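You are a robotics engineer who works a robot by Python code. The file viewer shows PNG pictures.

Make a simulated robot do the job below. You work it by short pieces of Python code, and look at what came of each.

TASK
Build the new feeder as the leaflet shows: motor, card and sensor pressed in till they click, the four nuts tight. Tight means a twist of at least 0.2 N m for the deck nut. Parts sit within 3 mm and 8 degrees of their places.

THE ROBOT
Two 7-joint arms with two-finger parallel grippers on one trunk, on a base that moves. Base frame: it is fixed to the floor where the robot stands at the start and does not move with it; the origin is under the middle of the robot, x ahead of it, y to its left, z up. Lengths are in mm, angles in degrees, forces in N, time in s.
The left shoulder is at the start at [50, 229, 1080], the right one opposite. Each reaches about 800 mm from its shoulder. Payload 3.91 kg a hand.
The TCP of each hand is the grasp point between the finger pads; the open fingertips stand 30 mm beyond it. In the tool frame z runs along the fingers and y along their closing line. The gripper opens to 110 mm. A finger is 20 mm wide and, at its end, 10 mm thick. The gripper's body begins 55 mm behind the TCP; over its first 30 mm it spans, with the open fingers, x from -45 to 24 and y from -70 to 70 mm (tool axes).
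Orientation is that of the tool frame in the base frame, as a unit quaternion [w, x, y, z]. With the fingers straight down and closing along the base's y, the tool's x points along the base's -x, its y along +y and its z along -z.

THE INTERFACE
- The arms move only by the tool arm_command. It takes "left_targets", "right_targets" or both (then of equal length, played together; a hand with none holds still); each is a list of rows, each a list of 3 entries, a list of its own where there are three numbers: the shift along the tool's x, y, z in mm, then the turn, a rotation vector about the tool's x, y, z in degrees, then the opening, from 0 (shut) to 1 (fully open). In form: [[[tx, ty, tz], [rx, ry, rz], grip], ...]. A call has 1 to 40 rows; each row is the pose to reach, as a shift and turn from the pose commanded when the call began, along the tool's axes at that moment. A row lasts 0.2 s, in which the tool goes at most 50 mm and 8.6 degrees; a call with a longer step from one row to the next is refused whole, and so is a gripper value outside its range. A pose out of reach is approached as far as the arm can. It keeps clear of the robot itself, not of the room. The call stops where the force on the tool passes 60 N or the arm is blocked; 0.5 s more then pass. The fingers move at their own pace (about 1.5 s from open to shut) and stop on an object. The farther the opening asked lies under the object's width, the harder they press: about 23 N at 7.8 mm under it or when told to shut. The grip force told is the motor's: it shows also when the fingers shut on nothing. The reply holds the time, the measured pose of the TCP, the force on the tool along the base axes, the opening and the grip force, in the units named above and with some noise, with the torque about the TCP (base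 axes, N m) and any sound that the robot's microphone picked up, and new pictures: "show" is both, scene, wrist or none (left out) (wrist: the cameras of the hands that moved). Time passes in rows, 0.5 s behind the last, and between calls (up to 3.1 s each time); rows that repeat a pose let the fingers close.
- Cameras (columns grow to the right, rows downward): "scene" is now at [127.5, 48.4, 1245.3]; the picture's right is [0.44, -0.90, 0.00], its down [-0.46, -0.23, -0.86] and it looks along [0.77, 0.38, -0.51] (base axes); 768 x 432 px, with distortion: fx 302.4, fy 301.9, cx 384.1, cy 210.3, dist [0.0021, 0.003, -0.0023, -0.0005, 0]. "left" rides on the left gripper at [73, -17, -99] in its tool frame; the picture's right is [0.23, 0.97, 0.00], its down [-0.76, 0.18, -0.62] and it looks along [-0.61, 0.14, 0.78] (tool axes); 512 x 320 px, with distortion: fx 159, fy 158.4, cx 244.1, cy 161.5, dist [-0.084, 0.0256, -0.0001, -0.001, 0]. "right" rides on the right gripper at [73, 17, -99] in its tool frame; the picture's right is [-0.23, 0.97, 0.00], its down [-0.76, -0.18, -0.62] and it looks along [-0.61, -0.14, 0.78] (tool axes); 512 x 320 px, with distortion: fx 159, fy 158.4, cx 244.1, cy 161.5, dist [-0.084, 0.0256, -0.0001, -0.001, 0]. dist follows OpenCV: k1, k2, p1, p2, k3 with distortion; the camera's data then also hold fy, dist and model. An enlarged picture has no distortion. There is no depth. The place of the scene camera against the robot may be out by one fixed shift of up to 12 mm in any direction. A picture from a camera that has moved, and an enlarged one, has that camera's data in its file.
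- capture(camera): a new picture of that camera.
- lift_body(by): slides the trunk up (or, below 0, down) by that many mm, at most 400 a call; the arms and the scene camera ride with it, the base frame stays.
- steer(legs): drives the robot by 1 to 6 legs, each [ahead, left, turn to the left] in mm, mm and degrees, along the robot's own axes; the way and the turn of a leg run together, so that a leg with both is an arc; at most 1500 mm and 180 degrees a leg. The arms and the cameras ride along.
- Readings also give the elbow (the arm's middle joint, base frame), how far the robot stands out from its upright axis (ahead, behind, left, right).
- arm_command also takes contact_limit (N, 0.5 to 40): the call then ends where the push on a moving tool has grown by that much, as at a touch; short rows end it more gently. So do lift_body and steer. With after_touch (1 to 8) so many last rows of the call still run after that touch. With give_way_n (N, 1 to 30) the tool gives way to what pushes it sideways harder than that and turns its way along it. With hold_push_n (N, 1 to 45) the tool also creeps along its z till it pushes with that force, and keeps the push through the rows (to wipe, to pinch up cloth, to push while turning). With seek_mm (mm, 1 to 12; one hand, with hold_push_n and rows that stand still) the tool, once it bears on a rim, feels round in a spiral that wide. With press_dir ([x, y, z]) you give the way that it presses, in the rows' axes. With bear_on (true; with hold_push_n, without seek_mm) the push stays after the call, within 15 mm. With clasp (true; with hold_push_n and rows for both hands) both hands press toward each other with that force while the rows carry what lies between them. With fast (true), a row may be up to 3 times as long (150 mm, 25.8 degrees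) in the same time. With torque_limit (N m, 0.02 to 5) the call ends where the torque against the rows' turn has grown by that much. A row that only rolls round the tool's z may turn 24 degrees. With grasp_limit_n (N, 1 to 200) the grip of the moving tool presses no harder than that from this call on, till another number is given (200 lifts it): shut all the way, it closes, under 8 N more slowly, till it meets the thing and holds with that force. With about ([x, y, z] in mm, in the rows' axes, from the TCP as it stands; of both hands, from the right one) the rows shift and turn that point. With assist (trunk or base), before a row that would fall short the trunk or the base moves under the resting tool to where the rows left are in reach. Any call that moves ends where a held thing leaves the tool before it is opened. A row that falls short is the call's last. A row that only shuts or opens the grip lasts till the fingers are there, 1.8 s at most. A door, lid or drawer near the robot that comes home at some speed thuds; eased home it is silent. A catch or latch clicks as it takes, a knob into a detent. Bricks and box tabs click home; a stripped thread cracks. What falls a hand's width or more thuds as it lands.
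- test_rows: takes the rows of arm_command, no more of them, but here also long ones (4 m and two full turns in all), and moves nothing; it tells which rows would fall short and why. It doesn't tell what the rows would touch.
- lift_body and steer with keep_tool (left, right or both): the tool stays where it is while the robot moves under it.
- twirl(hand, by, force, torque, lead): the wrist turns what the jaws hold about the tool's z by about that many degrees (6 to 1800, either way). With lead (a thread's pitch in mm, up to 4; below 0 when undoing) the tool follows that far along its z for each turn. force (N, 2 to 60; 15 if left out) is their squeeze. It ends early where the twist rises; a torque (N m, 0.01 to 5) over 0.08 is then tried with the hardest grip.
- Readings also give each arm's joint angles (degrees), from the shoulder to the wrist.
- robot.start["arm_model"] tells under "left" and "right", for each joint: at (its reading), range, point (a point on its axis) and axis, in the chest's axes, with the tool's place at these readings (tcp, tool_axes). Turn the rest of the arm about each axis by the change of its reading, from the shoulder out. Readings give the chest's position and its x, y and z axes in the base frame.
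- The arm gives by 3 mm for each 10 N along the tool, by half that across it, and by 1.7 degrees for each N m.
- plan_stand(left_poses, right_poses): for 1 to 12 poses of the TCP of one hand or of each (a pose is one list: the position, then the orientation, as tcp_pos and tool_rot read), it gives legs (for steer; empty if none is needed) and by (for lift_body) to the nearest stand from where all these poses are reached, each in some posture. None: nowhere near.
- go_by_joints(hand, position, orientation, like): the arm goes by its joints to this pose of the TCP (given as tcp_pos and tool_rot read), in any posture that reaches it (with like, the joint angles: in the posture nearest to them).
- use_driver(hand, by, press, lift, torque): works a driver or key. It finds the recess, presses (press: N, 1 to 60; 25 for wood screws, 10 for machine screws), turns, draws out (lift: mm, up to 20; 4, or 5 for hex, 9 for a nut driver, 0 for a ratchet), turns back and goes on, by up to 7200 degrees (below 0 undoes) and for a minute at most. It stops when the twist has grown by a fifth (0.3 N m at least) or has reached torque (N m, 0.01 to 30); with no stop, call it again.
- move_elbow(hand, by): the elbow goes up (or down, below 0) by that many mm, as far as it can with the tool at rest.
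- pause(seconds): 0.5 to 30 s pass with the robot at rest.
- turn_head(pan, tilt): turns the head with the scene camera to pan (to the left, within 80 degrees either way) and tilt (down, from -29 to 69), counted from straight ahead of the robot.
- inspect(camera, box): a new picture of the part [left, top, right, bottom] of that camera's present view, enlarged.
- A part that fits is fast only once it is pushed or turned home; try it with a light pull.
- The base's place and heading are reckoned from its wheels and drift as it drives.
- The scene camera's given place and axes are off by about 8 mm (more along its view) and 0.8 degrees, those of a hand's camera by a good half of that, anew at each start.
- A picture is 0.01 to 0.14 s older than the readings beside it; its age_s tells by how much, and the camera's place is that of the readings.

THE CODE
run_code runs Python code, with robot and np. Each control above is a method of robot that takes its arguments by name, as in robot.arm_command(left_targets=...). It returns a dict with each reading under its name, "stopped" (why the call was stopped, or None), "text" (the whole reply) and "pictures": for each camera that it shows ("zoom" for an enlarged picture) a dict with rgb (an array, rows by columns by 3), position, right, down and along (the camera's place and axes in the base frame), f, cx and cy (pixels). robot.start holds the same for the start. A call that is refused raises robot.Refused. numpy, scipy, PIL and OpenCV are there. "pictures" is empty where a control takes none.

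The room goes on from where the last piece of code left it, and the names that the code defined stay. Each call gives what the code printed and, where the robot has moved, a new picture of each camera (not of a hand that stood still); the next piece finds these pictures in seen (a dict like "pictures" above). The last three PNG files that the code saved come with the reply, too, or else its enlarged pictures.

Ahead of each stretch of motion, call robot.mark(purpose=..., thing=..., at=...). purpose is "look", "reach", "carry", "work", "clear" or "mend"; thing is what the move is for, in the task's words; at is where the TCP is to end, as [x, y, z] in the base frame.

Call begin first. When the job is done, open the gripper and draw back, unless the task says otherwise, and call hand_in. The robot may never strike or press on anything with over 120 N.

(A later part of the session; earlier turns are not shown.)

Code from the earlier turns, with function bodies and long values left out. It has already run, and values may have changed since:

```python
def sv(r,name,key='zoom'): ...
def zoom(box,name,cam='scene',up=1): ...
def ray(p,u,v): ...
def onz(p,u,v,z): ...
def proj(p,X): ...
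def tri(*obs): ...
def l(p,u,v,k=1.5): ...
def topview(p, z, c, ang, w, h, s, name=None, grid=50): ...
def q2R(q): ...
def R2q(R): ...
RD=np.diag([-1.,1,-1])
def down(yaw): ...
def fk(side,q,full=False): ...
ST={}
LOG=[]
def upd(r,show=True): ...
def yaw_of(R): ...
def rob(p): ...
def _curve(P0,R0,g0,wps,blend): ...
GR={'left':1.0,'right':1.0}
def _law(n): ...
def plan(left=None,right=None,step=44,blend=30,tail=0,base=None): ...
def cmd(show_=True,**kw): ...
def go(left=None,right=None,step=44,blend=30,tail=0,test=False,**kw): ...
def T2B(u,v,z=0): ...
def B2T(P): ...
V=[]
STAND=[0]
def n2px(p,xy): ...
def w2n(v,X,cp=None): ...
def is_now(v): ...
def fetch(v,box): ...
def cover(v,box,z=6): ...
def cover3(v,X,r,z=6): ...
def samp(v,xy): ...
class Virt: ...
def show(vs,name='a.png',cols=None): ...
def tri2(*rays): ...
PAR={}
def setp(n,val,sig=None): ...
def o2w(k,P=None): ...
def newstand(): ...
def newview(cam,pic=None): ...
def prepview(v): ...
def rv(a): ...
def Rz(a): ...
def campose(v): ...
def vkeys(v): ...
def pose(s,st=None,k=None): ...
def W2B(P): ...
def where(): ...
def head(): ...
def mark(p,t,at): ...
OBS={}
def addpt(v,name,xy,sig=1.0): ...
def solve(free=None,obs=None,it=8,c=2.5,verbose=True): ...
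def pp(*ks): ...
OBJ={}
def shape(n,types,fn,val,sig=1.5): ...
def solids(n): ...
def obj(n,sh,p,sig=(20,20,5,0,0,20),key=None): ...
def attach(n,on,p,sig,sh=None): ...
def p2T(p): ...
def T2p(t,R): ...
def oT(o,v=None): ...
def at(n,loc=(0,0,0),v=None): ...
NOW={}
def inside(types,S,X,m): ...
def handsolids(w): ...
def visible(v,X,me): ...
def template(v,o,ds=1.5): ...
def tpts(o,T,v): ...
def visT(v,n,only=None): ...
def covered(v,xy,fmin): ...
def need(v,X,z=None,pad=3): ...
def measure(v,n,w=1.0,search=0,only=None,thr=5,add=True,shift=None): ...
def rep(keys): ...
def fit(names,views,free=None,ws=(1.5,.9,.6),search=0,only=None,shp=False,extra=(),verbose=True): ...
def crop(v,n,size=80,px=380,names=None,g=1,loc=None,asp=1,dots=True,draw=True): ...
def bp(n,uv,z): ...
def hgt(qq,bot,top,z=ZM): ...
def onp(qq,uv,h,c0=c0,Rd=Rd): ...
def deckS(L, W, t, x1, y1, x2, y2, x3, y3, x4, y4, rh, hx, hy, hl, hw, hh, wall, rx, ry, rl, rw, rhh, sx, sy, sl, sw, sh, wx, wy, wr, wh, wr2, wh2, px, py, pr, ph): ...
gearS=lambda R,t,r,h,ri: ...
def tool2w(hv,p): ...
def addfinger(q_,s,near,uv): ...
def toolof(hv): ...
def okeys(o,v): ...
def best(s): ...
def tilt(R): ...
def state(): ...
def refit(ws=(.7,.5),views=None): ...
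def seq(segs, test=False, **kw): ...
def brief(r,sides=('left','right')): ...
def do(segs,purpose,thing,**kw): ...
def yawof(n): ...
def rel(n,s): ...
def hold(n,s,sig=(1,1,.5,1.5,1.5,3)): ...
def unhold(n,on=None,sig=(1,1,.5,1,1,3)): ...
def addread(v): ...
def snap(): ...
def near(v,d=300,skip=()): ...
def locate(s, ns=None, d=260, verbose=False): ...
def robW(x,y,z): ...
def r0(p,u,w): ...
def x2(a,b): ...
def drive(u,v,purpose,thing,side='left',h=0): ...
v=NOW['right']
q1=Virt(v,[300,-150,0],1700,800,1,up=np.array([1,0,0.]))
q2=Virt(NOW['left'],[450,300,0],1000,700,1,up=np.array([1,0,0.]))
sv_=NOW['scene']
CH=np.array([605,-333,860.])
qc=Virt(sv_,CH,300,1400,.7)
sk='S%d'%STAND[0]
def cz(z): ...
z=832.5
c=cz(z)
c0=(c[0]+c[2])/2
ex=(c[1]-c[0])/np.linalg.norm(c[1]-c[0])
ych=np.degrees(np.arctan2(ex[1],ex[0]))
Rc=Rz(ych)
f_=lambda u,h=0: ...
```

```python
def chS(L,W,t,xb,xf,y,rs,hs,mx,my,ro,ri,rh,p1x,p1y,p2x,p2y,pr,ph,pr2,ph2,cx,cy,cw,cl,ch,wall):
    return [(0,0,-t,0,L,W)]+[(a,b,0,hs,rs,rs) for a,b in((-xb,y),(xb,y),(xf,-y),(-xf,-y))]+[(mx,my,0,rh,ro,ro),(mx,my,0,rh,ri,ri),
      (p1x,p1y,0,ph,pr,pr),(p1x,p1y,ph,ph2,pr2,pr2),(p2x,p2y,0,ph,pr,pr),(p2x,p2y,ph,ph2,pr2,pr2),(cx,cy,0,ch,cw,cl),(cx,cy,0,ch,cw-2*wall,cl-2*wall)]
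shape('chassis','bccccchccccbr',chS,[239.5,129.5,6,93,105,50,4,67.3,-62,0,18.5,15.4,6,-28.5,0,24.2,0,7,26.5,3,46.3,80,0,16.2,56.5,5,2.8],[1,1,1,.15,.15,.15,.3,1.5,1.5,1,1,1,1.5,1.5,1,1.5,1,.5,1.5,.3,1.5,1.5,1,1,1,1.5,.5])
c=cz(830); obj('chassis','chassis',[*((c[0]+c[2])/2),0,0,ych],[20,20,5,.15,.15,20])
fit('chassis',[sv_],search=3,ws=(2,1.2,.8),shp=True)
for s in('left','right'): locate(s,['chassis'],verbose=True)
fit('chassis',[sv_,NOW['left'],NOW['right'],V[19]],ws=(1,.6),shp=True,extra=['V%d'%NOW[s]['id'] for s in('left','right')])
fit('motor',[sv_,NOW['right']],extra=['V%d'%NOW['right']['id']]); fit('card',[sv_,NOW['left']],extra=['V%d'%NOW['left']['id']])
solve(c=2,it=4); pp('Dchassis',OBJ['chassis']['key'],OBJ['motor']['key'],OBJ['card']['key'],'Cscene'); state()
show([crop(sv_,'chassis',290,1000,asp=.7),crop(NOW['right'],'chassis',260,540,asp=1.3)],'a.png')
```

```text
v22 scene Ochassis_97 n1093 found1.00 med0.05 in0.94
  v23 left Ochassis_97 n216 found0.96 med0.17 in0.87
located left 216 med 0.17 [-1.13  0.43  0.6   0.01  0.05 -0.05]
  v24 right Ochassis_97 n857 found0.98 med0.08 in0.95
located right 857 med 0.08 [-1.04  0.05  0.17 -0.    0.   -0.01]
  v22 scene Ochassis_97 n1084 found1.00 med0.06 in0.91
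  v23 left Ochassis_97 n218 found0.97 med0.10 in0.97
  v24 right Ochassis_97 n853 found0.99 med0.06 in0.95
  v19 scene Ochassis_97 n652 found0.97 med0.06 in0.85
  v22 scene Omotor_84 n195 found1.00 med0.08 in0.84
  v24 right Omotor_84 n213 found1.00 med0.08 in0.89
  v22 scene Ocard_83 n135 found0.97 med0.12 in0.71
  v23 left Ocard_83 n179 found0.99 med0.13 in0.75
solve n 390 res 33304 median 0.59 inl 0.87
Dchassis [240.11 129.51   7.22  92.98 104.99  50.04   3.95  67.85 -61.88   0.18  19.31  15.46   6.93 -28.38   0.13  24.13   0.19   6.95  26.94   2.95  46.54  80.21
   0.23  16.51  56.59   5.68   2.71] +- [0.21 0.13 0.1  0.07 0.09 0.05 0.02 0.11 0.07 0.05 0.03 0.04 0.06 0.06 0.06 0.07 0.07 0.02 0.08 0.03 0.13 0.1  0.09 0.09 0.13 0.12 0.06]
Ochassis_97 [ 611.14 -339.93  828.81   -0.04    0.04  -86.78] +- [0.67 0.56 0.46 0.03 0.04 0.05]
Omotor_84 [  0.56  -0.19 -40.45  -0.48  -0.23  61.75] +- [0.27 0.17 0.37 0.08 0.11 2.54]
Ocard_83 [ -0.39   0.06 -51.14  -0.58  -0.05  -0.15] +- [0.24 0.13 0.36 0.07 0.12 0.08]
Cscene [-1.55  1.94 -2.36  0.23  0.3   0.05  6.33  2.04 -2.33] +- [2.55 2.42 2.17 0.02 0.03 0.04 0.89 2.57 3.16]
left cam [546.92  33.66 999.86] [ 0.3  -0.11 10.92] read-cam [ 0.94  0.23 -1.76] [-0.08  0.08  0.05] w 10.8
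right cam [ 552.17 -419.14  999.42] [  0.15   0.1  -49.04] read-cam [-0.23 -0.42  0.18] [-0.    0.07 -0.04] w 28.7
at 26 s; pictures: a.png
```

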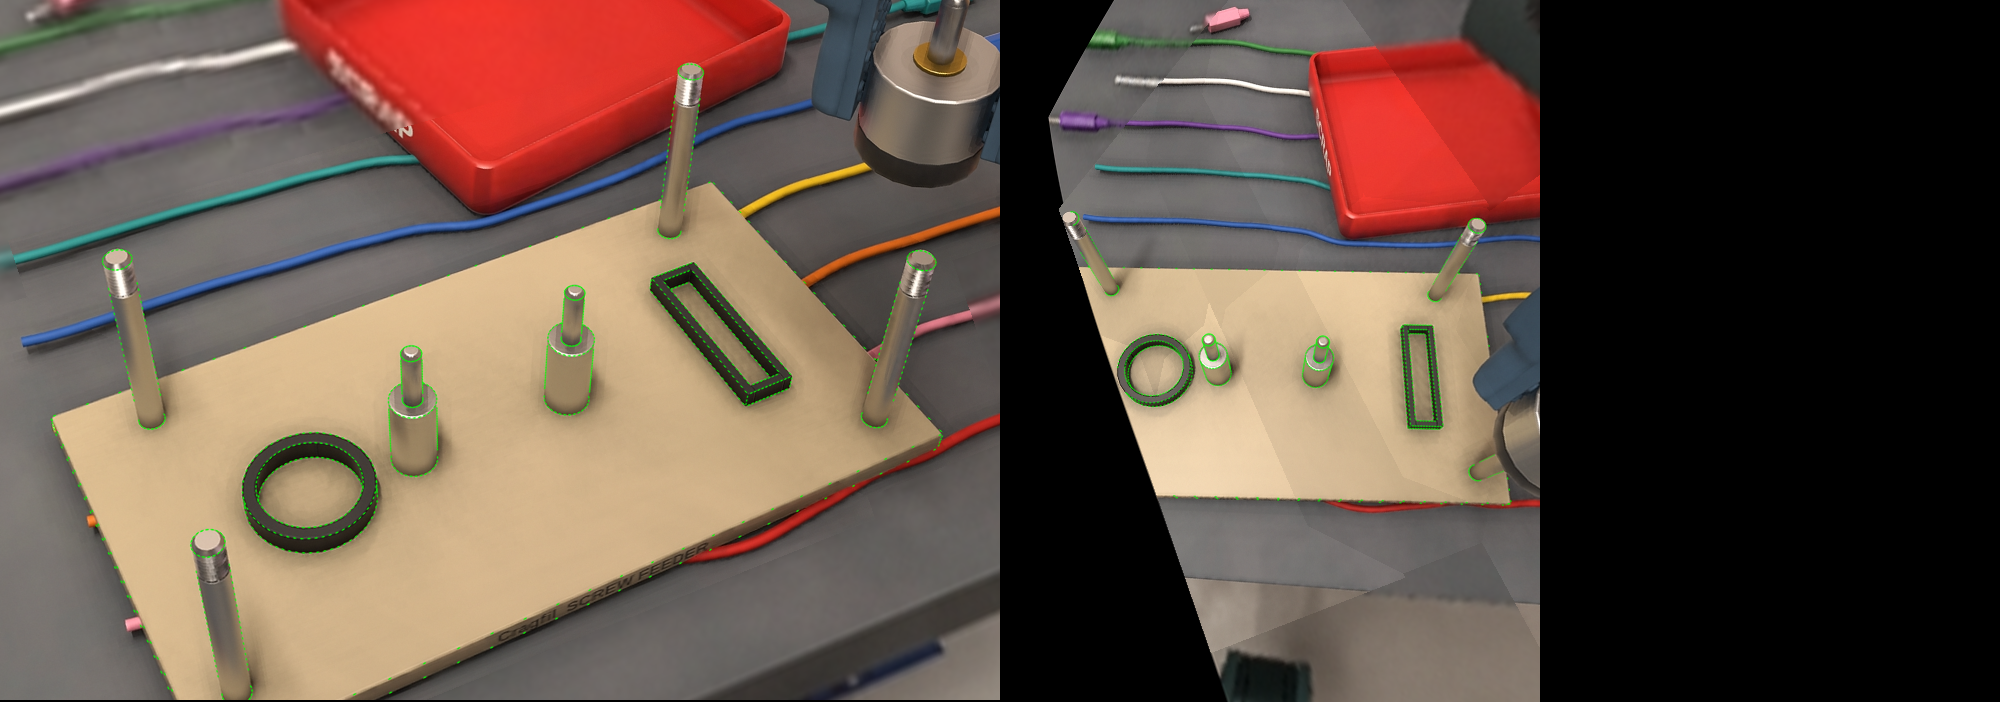

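```python
lib=r'''
def tgt(n,on,loc,yaw=None,tyaw=None):
    # tool pose that puts held part n at loc (frame of object on); yaw: part's yaw in that frame, or tyaw: tool's yaw for round parts
    t,R=oT(OBJ[on]); h,H=p2T(PAR[OBJ[n]['key']])
    if yaw is None: yaw=tyaw+PAR[OBJ[n]['key']][5]-yawof(on)
    Q=R@Rz(yaw)@H.T; return t+R@np.array(loc,float)-Q@h,Q@RD
def inframe(n,on):
    t,R=oT(OBJ[on]); a,A=oT(OBJ[n]); return T2p(R.T@(a-t),R.T@A)
def relocate(s,n,on,others=(),scene=True,verbose=True):
    # fix the hand view from the work, then the held part from hand and scene views
    hv=NOW[s]; sv=NOW['scene']; vk='V%d'%hv['id']
    fit([on,*others],[hv],free=[vk],search=3,ws=(1,.6),verbose=verbose)
    if scene: fit([on],[sv],free=['V%d'%sv['id']],search=2,ws=(.8,.5),verbose=verbose)
    if n:
        fit(n,[hv,sv] if scene else [hv],ws=(1,.6),extra=[vk],verbose=verbose); print(n,'in hand',PAR[OBJ[n]['key']],'on',on,inframe(n,on))
'''
open('lib8.py','w').write(lib); exec(lib)
RING=np.array([-61.9,.15,0]); SLOT=np.array([80.2,.2,0])
P,R=tgt('motor','chassis',RING+[0,0,11],tyaw=-65)
r=do([dict(right=[(P+[0,0,80],R,0),(P,R,0)],blend=30)],'carry','motor')
relocate('right','motor','chassis'); state()
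show([crop(NOW[v],'motor',110,600,names=['motor','chassis']) for v in('scene','right')],'a.png')
```

```text
t 28.5 stopped: None ['stops so far: 1']
  right P [ 607.93 -279.61  878.9 ] F [ 0.01  0.22 -0.5 ] T [0.   0.02 0.  ] w 28.7 g 23.3 elbow z 1105.4
  v27 right Ochassis_97 n406 found0.97 med0.08 in0.93
  v25 scene Ochassis_97 n731 found0.99 med0.05 in0.89
  v27 right Omotor_84 n212 found0.99 med0.09 in0.88
  v25 scene Omotor_84 n128 found0.98 med0.07 in0.95
motor in hand [  0.56  -0.19 -40.43  -0.48  -0.25  61.7 ] on chassis [-60.66  -0.79  10.28  -0.05   0.26  83.47]
left cam [547.12  33.19 998.54] [ 0.27 -0.11 10.92] read-cam [ 0.72  0.25 -0.34] [-0.05  0.07  0.05] w 10.8
right cam [ 606.72 -279.26  879.49] [  0.65  -0.23 -65.  ] read-cam [ 1.21 -0.34 -0.59] [-0.09 -0.03 -0.05] w 28.7
at 29 s; pictures: scene, right, a.png
```

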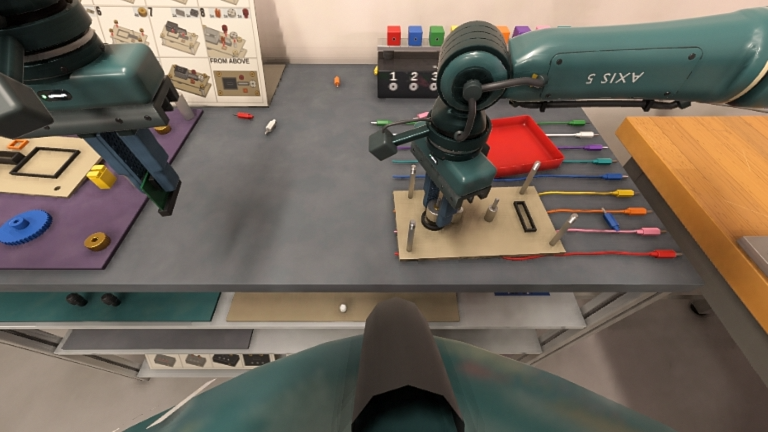

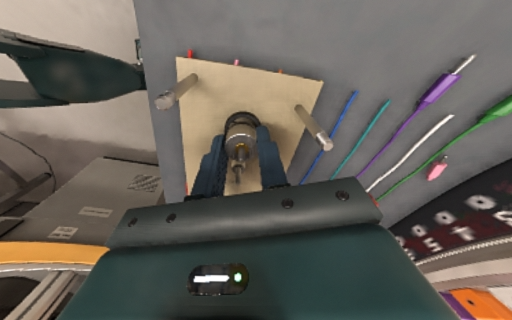

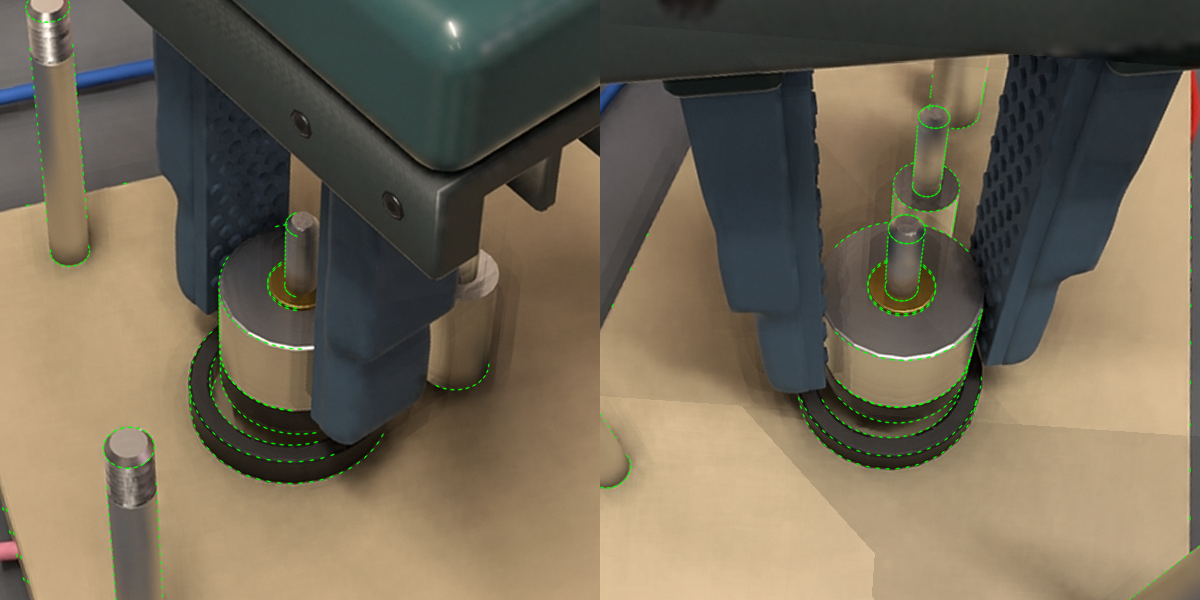

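```python
P,R=tgt('motor','chassis',RING+[0,0,8.3],tyaw=-65)
r=do([dict(right=[(P,R,0)],step=2,tail=1)],'carry','motor',contact_limit=6)
relocate('right','motor','chassis',verbose=False); state()
```

```text
t 29.3 stopped: None ['stops so far: 1']
  right P [ 608.78 -276.64  878.8 ] F [-0.21  1.49 -1.9 ] T [ 0.   -0.01  0.  ] w 28.7 g 22.8 elbow z 1102.7
motor in hand [  0.57  -0.18 -40.43  -0.47  -0.27  61.77] on chassis [-62.63   0.61   9.34   0.01  -0.24  83.54]
left cam [547.12  33.08 998.59] [ 0.28 -0.11 10.92] read-cam [ 0.68  0.28 -0.29] [-0.05  0.08  0.06] w 10.8
right cam [ 607.95 -276.87  878.53] [  0.15  -0.29 -65.  ] read-cam [0.83 0.23 0.27] [-0.   -0.04  0.09] w 28.7
at 29 s; pictures: scene, 273_zoom.png, 274_zoom.png, 275_zoom.png
```

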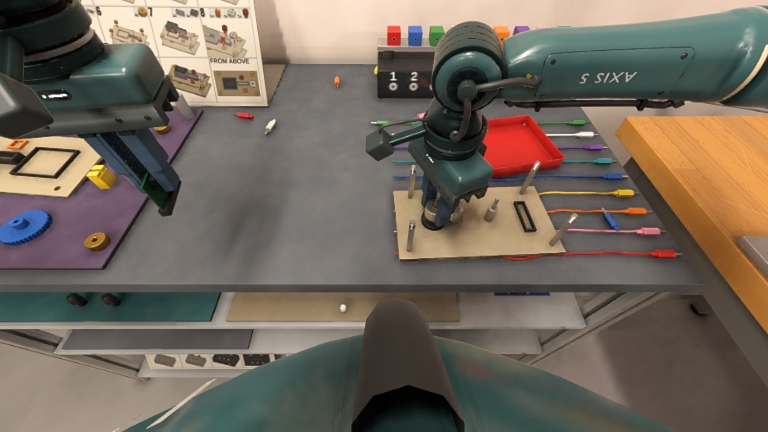

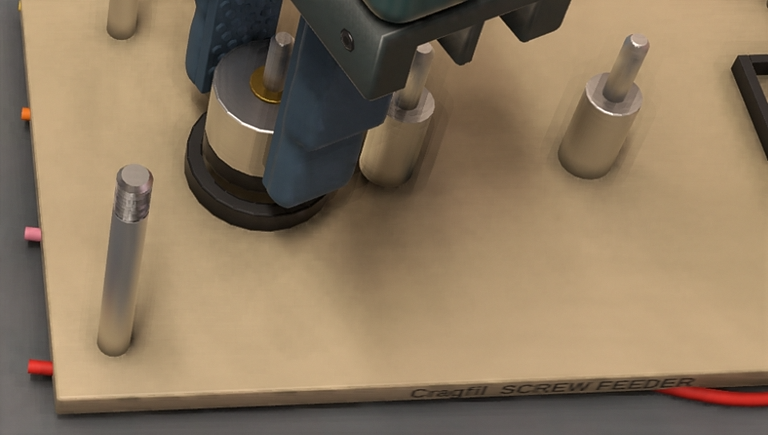

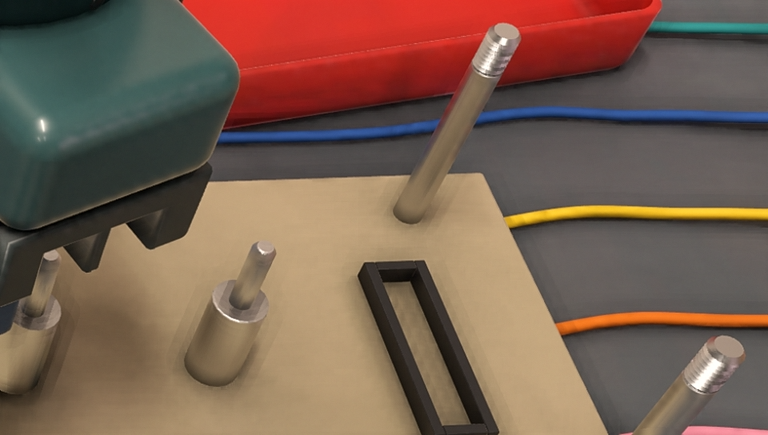

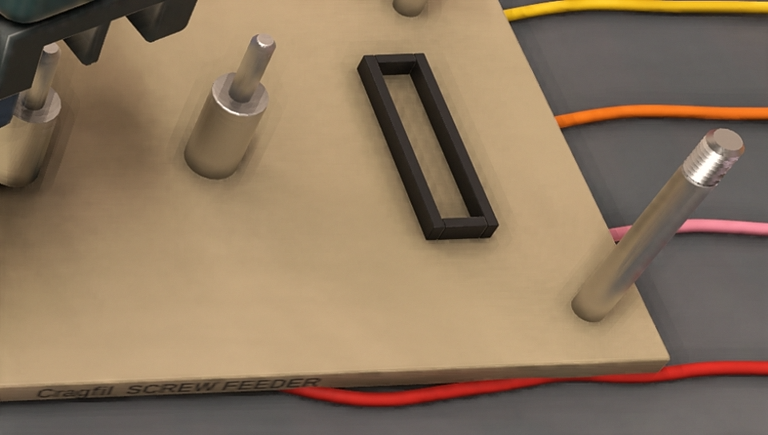

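```python
P,R=tgt('motor','chassis',RING+[-.15,.1,7.6],tyaw=-65)
r=do([dict(right=[(P,R,0),(P-[0,0,8.5],R,0)],step=1.5,blend=0)],'work','motor',contact_limit=6)
relocate('right','motor','chassis',verbose=False); show([crop(NOW[v],'motor',70,400,names=['motor','chassis']) for v in('scene','right')],'a.png')
```

```text
t 31.5 stopped: stopped in row 8 (right hand): the force on the tool changed by as much as was asked; the commanded pose now lies on the row's line, as far along as the tool got ['stops so far: 1', "stopped in row 8 (right hand): the force on the tool changed by as much as was asked; the commanded pose now lies on the row's line, as far along as the tool got"]
  right P [ 607.78 -278.03  870.9 ] F [-0.37 -0.25  1.  ] T [ 0.01  0.03 -0.02] w 28.7 g 23.0 elbow z 1100.0
motor in hand [  0.55  -0.19 -40.41  -0.48  -0.24  62.41] on chassis [-62.38   0.38   2.02  -0.05  -0.21  84.17]
at 31 s; pictures: scene, right, a.png
```

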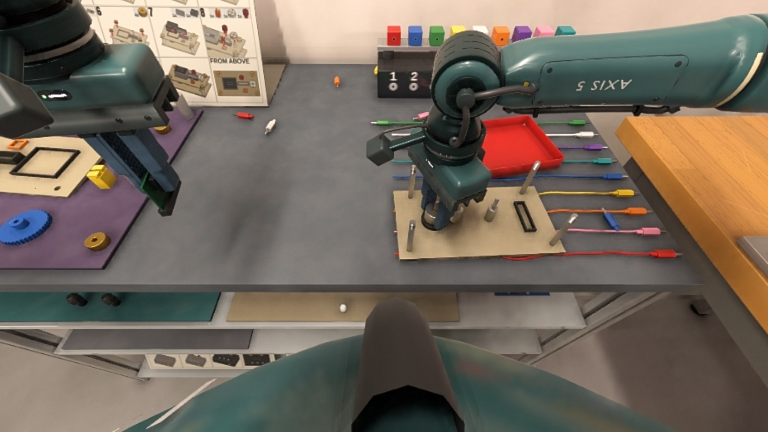

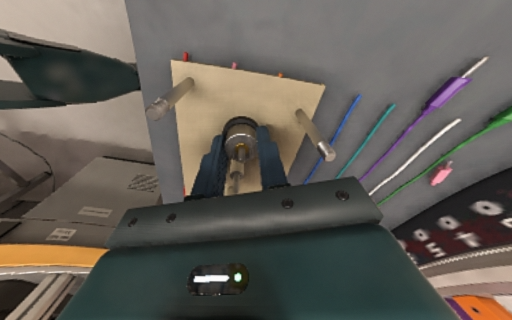

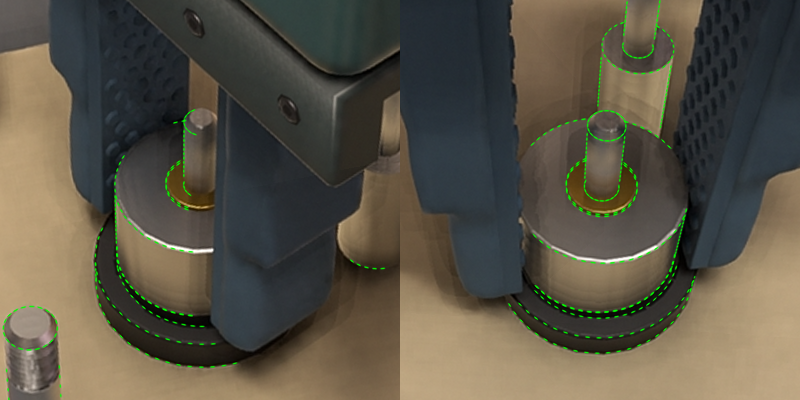

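```python
def press(s,thing,F,n=8,**kw):
    mark('work',thing,best(s)[0]-[0,0,2]); r=cmd(False,**{s+'_targets':[[[0,0,0],[0,0,0],GR[s]]]*n},hold_push_n=F,**kw); brief(r,[s]); snap(); return r
r=press('right','motor',18)
relocate('right','motor','chassis',verbose=False); show([crop(NOW[v],'motor',70,400,names=['motor','chassis']) for v in('scene','right')],'a.png')
```

```text
t 33.4 stopped: None ['heard: snap', 'stops so far: 1']
  right P [ 608.27 -277.96  870.4 ] F [-3.99 -4.54 18.1 ] T [-0.15  0.15 -0.03] w 28.7 g 23.0 elbow z 1098.5
motor in hand [  0.54  -0.19 -40.41  -0.48  -0.18  61.81] on chassis [-61.93   0.05   0.82  -0.1   -0.31  83.48]
at 33 s; pictures: scene, a.png
```

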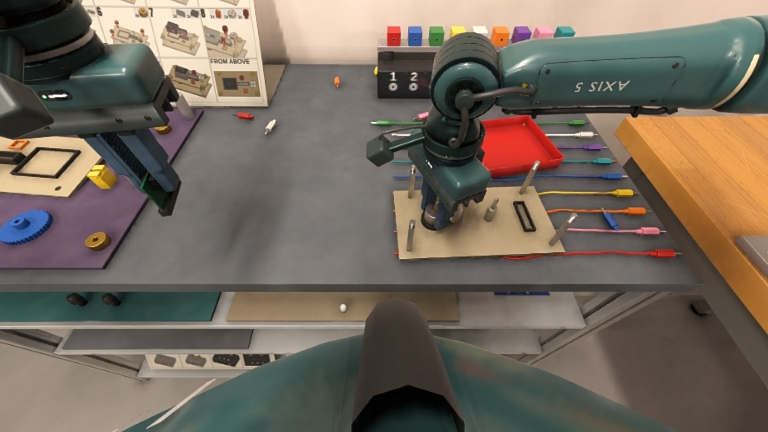

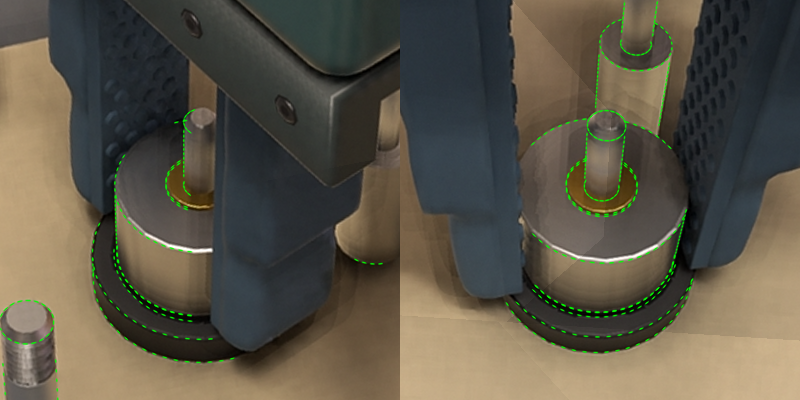

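```python
def pull(s,thing,lim=5,d=7):
    P,R=best(s); mark('work',thing,P+[0,0,1]); r=cmd(False,**{s+'_targets':[[[0,0,-float(z)],[0,0,0],GR[s]] for z in np.arange(1,d+.1,1.0)]},contact_limit=lim); brief(r,[s]); snap(); return r
r=pull('right','motor')
```

```text
t 35.0 stopped: None ['stops so far: 1']
  right P [ 608.27 -277.96  870.4 ] F [-2.35 -3.84  5.1 ] T [-0.08  0.03 -0.07] w 28.7 g 23.3 elbow z 1098.5
at 35 s; pictures: scene
```

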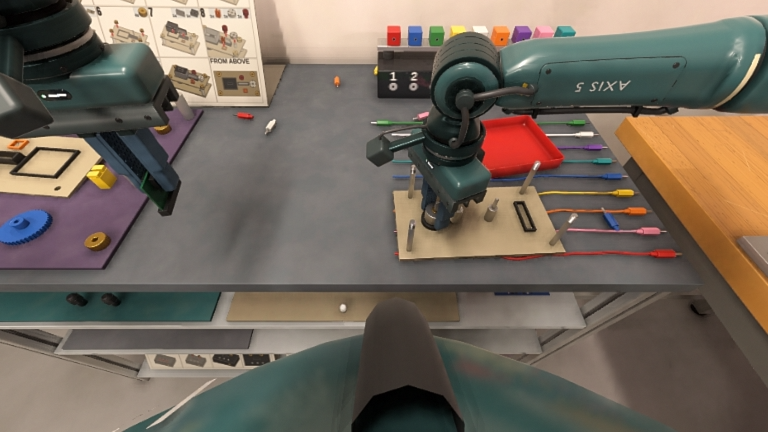

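```python
r=pull('right','motor',lim=10,d=6)
```

```text
t 36.9 stopped: stopped in row 6 (right hand): the force on the tool changed by as much as was asked; the commanded pose now lies on the row's line, as far along as the tool got ['stops so far: 1', "stopped in row 6 (right hand): the force on the tool changed by as much as was asked; the commanded pose now lies on the row's line, as far along as the tool got"]
  right P [ 608.22 -278.05  870.4 ] F [-1.1  -0.54 -4.1 ] T [-0.11  0.06 -0.06] w 28.7 g 23.1 elbow z 1098.7
at 37 s; pictures: scene
```

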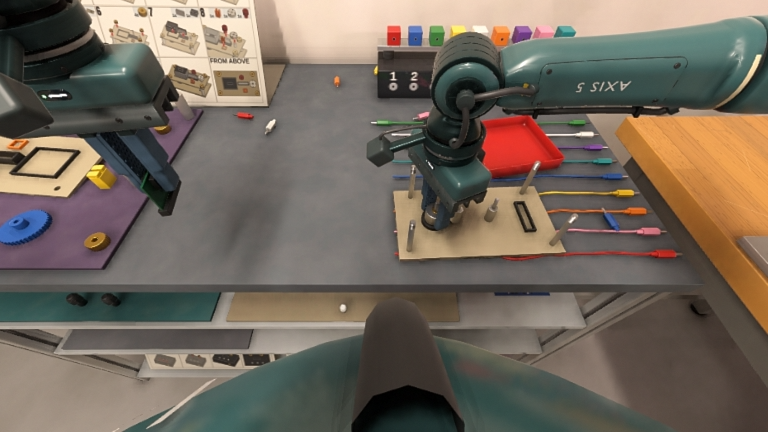

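```python
attach('motor',OBJ['chassis'],[*RING[:2],0,0,0,0],[.3,.3,1,.3,.3,0])
P,R=best('right')
r=do([dict(right=.39),dict(right=[(P+[0,0,75],R,.39),([462,-510,1020],down(0),.32)])],'clear','motor')
P,R=tgt('card','chassis',SLOT+[0,0,10],yaw=90); print(P,tilt(R))
r=do([dict(left=[(P+[0,60,105],R,0),(P+[0,0,75],R,0),(P,R,0)],blend=30)],'carry','card')
fit('motor',[NOW['scene'],NOW['right']],verbose=False)
relocate('left','card','chassis'); state(); print(inframe('motor','chassis'))
show([crop(NOW[v],'card',110,600,names=['card','chassis']) for v in('scene','left')],'a.png')
```

```text
t 40.8 stopped: stopped in row 12 (right hand): the arm was blocked (upper arm on something outside); the commanded pose is now the measured one ['the right upper arm leant on something, up to 40 N', 'stops so far: 2', 'stopped in row 12 (right hand): the arm was blocked (upper arm on something outside); the commanded pose is now the measured one']
  right P [ 498.88 -457.4  1011.5 ] F [ 0.21 -0.46 -0.9 ] T [-0.02  0.01 -0.02] w 35.1 g 0.1 elbow z 1120.0
[ 616.37 -420.49  890.  ] [0.53 0.13 3.37]
15 rows: left hand would fall short: row 12, 13, 14, 15 (row 12: joint 2 at its end (1 is at the shoulder); short by 14.0 mm and 0.0 degrees; no clear posture reaches the last pose from here; it does with the base 0.0 mm ahead and -100.0 to the left; it does with the tool turned by [-13.0, -8.0, 0.0] degrees about the base axes; with assist the robot looks for a place from which the rows are in reach)
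Traceback (most recent call last):
  File "code43", line 6, in <module>
    r=do([dict(left=[(P+[0,60,105],R,0),(P+[0,0,75],R,0),(P,R,0)],blend=30)],'carry','card')
AssertionError
at 41 s; pictures: scene, right
```

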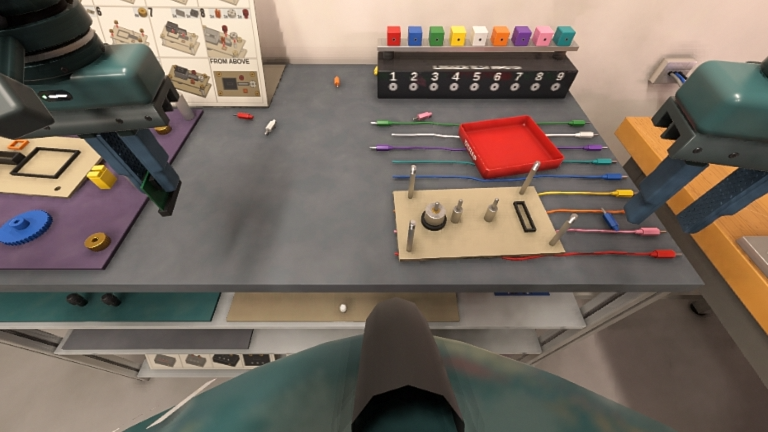

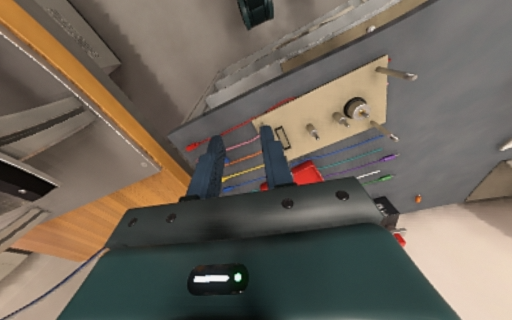

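```python
A,t=o2w(STAND[0]); print('elbow',A@ST['right_elbow']+t,ST['right_joint angles'],ST['stands out'],ST['chest position'])
for L in LOG[-12:]:
    if 'right_elbow' in L: print(L['time'],A@L['right_elbow']+t)
mark('mend','what the right upper arm touched',best('right')[0])
r=upd(robot.turn_head(pan=-80,tilt=25)); snap()
v=NOW['scene']; cover(v,[0,0,768,432],2)
show([Virt(v,campose(v)[0]+campose(v)[1][:,2]*500,1250,1500,.56)],'a.png')
```

```text
elbow [ 378.96 -725.68 1120.  ] [107.3, 71.1, -79.4, 135.9, -66.4, 103.6, -98.5] [389.0, 295.0, 555.0, 577.0] [285.8, -89.5, 1080.1]
12.3 [ 508.12  -27.07 1097.6 ]
13.2 [ 508.12  -27.07 1097.6 ]
16.1 [ 426.86 -110.33 1136.8 ]
22.4 [ 435.58 -300.13 1134.4 ]
26.4 [ 430.94 -691.01 1135.5 ]
28.5 [ 539.47 -574.29 1105.4 ]
29.3 [ 541.47 -568.65 1102.7 ]
31.5 [ 542.45 -567.71 1100.  ]
33.4 [ 541.71 -567.19 1098.5 ]
35.0 [ 541.71 -567.19 1098.5 ]
36.9 [ 539.79 -568.18 1098.7 ]
40.8 [ 378.96 -725.68 1120.  ]
time: 42.7 | left_tcp_pos: [464.7, 288.3, 1000.3] | left_contact_force: [-0.2, 0.4, 0.6] | left_wrist_torque: [0.0, 0.04, -0.03] | left_grip_width: 10.8 | left_grasp_force: 23.0 | left_elbow: [213.9, 439.3, 1132.8] | right_tcp_pos: [660.8, -164.6, 1011.4] | right_contact_force: [-0.7, -0.4, -0.1] | right_wrist_torque: [-0.02, 0.02, 0.03] | right_grip_width: 35.1 | right_grasp_force: 0.1 | right_elbow: [686.7, -457.6, 1120.0] | robot x, y, heading: [286.9, -90.4, 30.2] | stops so far: 2
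at 43 s; pictures: scene, a.png
```

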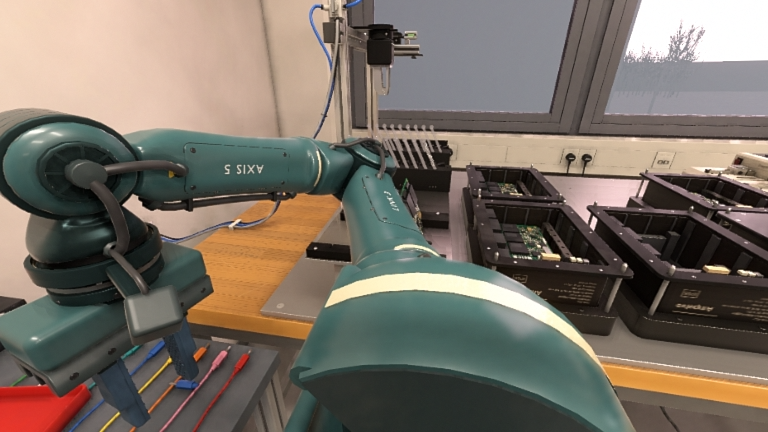

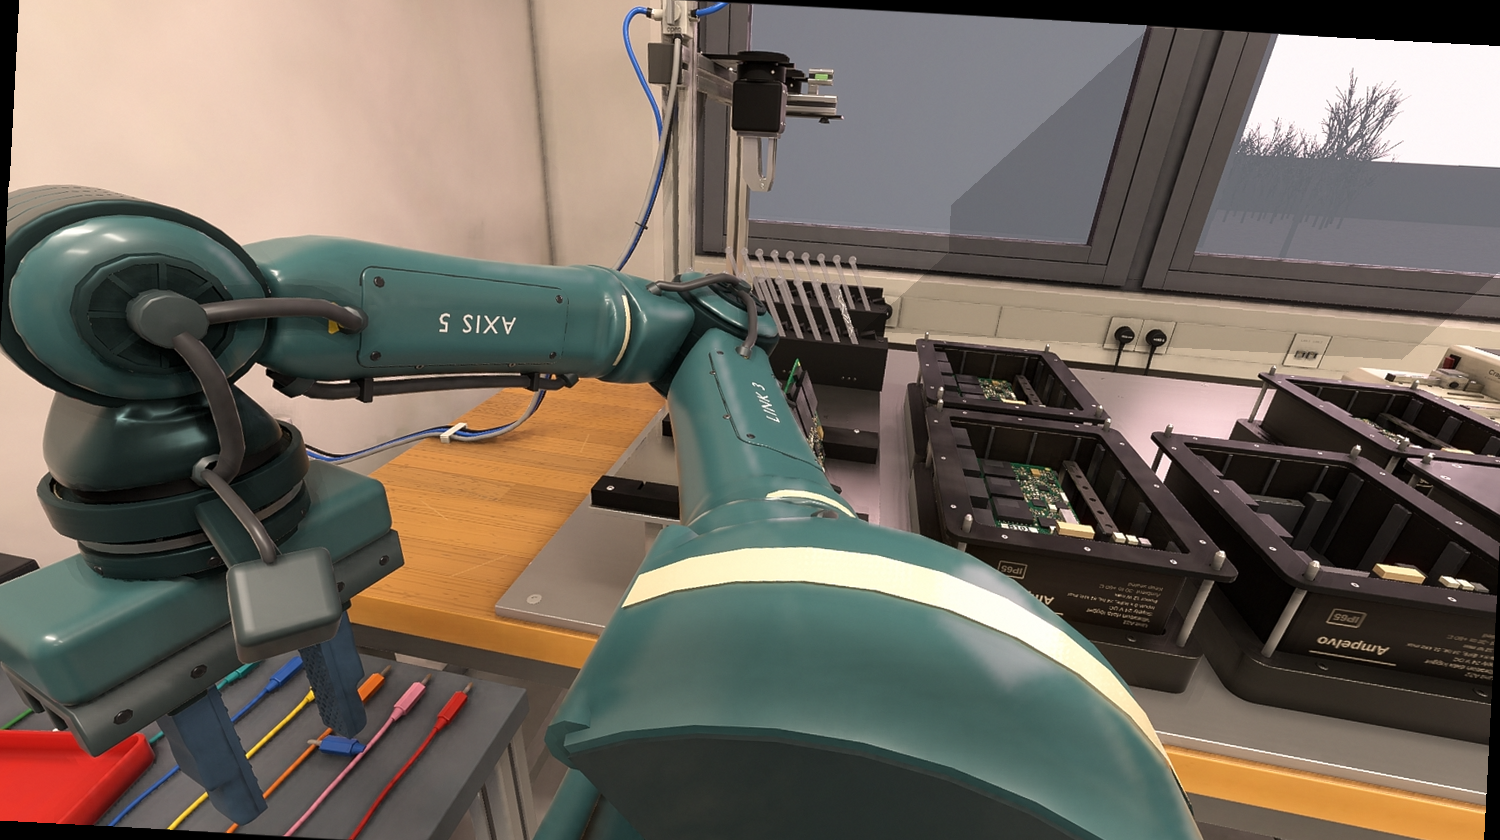

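```python
vS=NOW['scene']; vR=NOW['right']; cover(vR,[0,100,200,320],3); X=np.array([370,-790,1030.]); cover3(vS,X,130,5)
qs=[Virt(vS,X,420,500),Virt(vR,X,520,500),Virt(V[21],X,520,500)]
for q_ in qs:
    for vv in(-750,-800): q_.line([[u,vv,1075] for u in range(250,500,25)])
show(qs,'a.png')
```

```text
at 43 s; pictures: a.png
```

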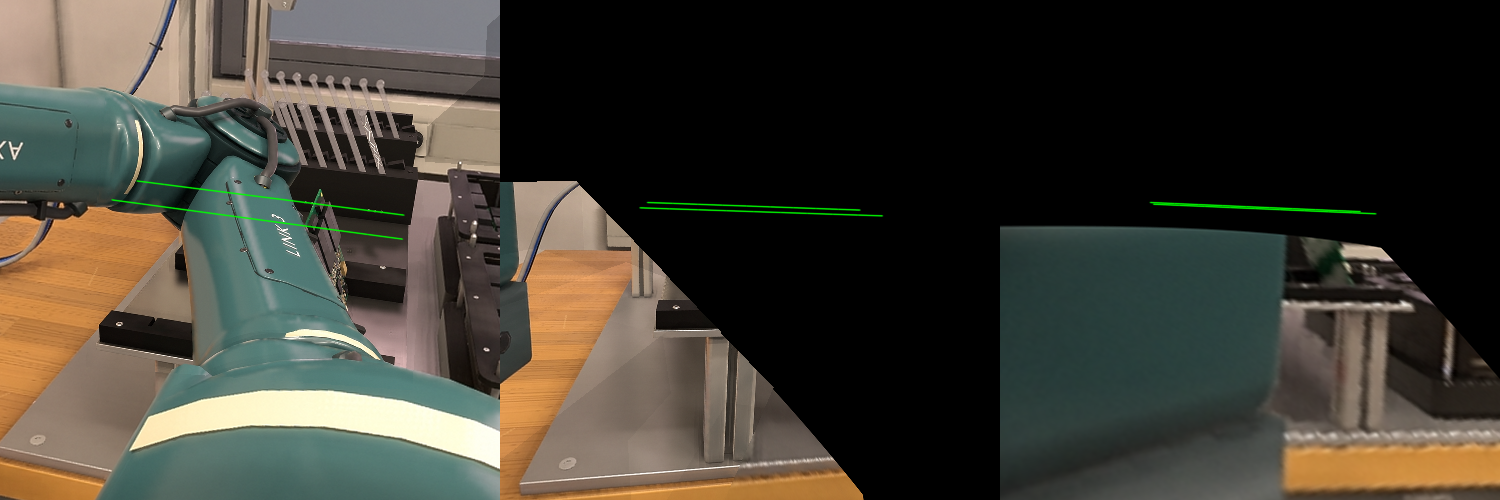

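```python
print('rail screw',tri2(qs[0].ray(119,324),qs[1].ray(176,307)),'plate screw',tri2(qs[0].ray(38,440),qs[1].ray(68,463)))
o,d=qs[0].ray(320,190); print([o+d*(vv-o[1])/d[1] for vv in(-700,-750,-800,-850,-900)])
o,d=qs[0].ray(381,83); print([o+d*(vv-o[1])/d[1] for vv in(-850,-950,-1100)])
print(ST['trunk travel left (down, up)'])
```

```text
rail screw (array([ 439.32, -678.05, 1010.39]), [0.99, 0.99]) plate screw (array([ 525.95, -693.47,  869.63]), [1.14, 1.14])
[array([ 306.96, -700.  , 1121.01]), array([ 312.23, -750.  , 1103.87]), array([ 317.51, -800.  , 1086.74]), array([ 322.78, -850.  , 1069.6 ]), array([ 328.06, -900.  , 1052.47])]
[array([ 282.28, -850.  , 1166.17]), array([ 285.29, -950.  , 1149.87]), array([  289.8 , -1100.  ,  1125.43])]
[-300.0, 203.0]
at 43 s; pictures: none, as the robot has not moved
```

```python
def elbow(s):
    A,t=o2w(STAND[0]); return A@ST[s+'_elbow']+t
r=do([dict(right=[([560,-455,1010],down(-10),.32),([790,-570,1010],down(-10),.32)],step=36)],'mend','right elbow clear of the fixture')
print(elbow('right'))
mark('look','card slot',best('left')[0]); r=upd(robot.turn_head(pan=0,tilt=52),False); snap()
```

```text
t 45.3 stopped: None ['stops so far: 2']
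  right P [ 788.51 -571.25 1010.8 ] F [0.41 0.12 1.8 ] T [-0.02  0.05  0.01] w 35.1 g 0.2 elbow z 1127.5
[ 504.83 -626.31 1127.5 ]
at 47 s; pictures: scene, right
```

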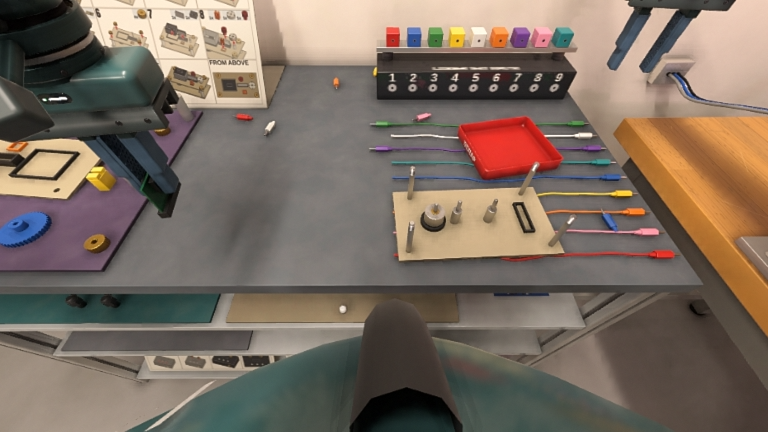

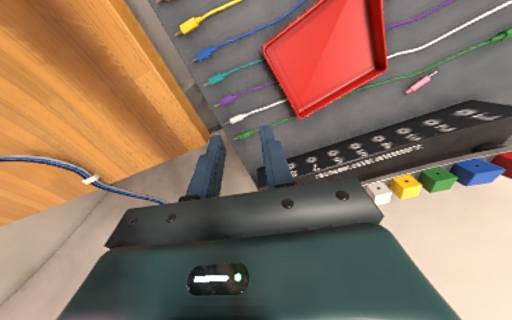

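```python
def restand(ns,search=12):
    sv=NOW['scene']; fit(ns,[sv],free=['S%d'%STAND[0]],search=search,ws=(1,.6),verbose=False)
    fit(ns,[sv],free=['S%d'%STAND[0],'V%d'%sv['id']],ws=(.6,),verbose=False)
    o=[]
    for n in ns:
        k=('e',sv['id'],OBJ[n]['key'])
        if k in OBS: f=OBS[k][1]; o.append('%s %.2f/%.2f'%(n,np.median(np.abs(f()))*f.sig,f.frac))
    print('stand',where(),'; '.join(o))
r=drive(206,-247,'carry','card',h=-0.5); restand(['chassis']); print(elbow('right'))
fit('motor',[NOW['scene']]); print(inframe('motor','chassis'))
P,R=tgt('card','chassis',SLOT+[0,0,10],yaw=90)
r=do([dict(left=[(P+[0,60,100],R,0),(P+[0,0,72],R,0),(P,R,0)],blend=30)],'carry','card')
relocate('left','card','chassis'); state()
show([crop(NOW[v],'card',110,600,names=['card','chassis']) for v in('scene','left')],'a.png')
```

```text
t 48.5 stopped: None ['stops so far: 2']
  left P [551.21 -11.83 998.9 ] F [-0.66  0.25 -1.  ] T [-0.03 -0.02  0.04] w 10.8 g 22.9 elbow z 1135.4
  right P [ 775.13 -623.56 1009.9 ] F [ 0.4   0.92 -0.8 ] T [0.   0.01 0.  ] w 35.1 g 0.1 elbow z 1125.9
at [ 205.84 -244.78   -0.66] [623.0, 295.0, 555.0, 483.0]
stand [ 205.85 -244.03   -0.69] chassis 0.06/0.99
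[ 486.96 -668.66 1125.9 ]
  v55 scene Omotor_116 n239 found0.99 med0.06 in0.91
[-61.97   0.14   0.83   0.08   0.    -0.  ]
t 51.7 stopped: None ['stops so far: 2']
  left P [ 617.3  -420.17  890.3 ] F [-0.1  -1.43 -0.6 ] T [ 0.03  0.02 -0.02] w 10.8 g 22.7 elbow z 1111.5
  v59 left Ochassis_97 n690 found0.97 med0.09 in0.89
  v58 scene Ochassis_97 n823 found0.99 med0.07 in0.92
  v59 left Ocard_83 n180 found1.00 med0.12 in0.83
  v58 scene Ocard_83 n127 found1.00 med0.12 in0.75
card in hand [ -0.38   0.09 -51.18  -0.52   0.02  -0.15] on chassis [80.47  0.09 10.21 -0.15 -0.1  90.1 ]
left cam [ 616.32 -420.66  890.25] [0.37 0.2  3.47] read-cam [0.98 0.48 0.05] [-0.09 -0.03 -0.14] w 10.8
right cam [ 775.34 -623.08 1010.94] [ -0.04   0.18 -11.71] read-cam [-0.49  0.01 -0.84] [-0.07 -0.14  0.13] w 35.1
at 52 s; pictures: scene, right, left, a.png
```

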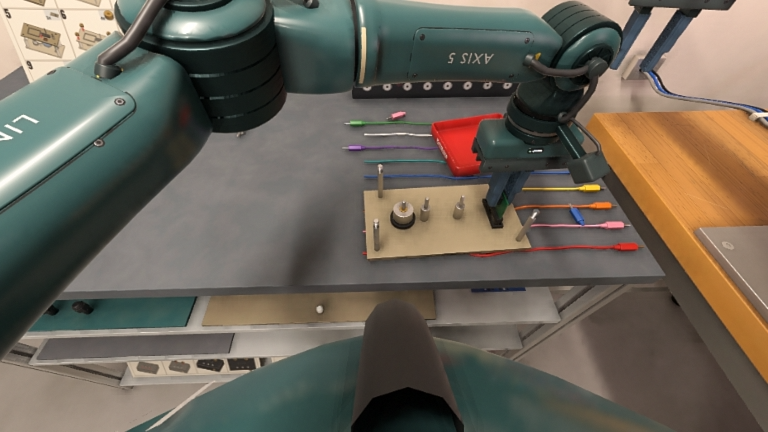

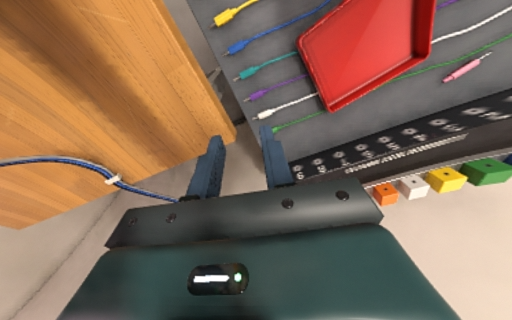

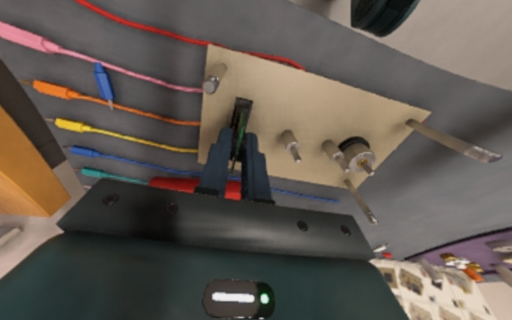

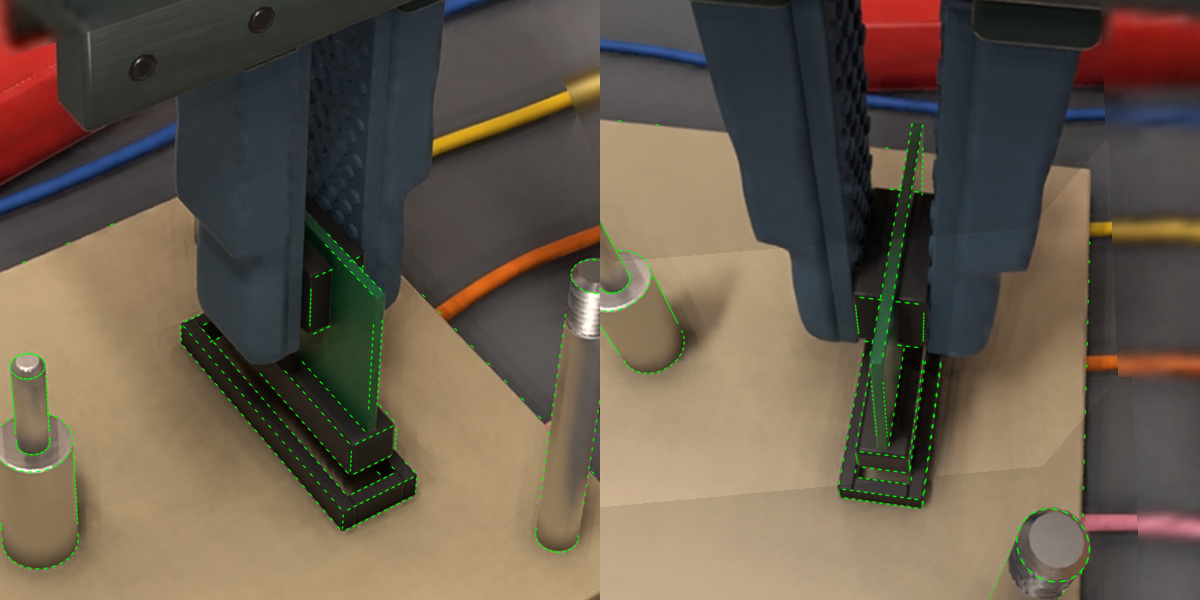

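```python
P,R=tgt('card','chassis',SLOT+[.1,0,7],yaw=90)
r=do([dict(left=[(P,R,0),(P-[0,0,9],R,0)],step=2,blend=0)],'work','card',contact_limit=6)
relocate('left','card','chassis',verbose=False); z=inframe('card','chassis')[2]
if z<3.5:
    r=press('left','card',18); relocate('left','card','chassis',verbose=False)
show([crop(NOW[v],'card',80,400,names=['card','chassis']) for v in('scene','left')],'a.png')
```

```text
t 54.0 stopped: stopped in row 9 (left hand): the force on the tool changed by as much as was asked; the commanded pose now lies on the row's line, as far along as the tool got ['heard: snap', 'stops so far: 2', "stopped in row 9 (left hand): the force on the tool changed by as much as was asked; the commanded pose now lies on the row's line, as far along as the tool got"]
  left P [ 617.14 -419.85  880.7 ] F [-0.58  3.29  0.2 ] T [0.02 0.05 0.  ] w 10.8 g 22.8 elbow z 1101.3
card in hand [ -0.41   0.1  -51.2   -0.52   0.13  -0.17] on chassis [80.36  0.18  0.39 -0.23  0.14 90.02]
t 55.8 stopped: None ['stops so far: 2']
  left P [ 617.   -419.89  880.7 ] F [-1.65  4.45 17.1 ] T [ 0.1   0.04 -0.04] w 10.8 g 23.2 elbow z 1103.8
card in hand [ -0.43   0.1  -51.23  -0.51   0.24  -0.17] on chassis [80.41  0.17  0.37 -0.24  0.06 90.02]
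at 56 s; pictures: scene, left, a.png
```

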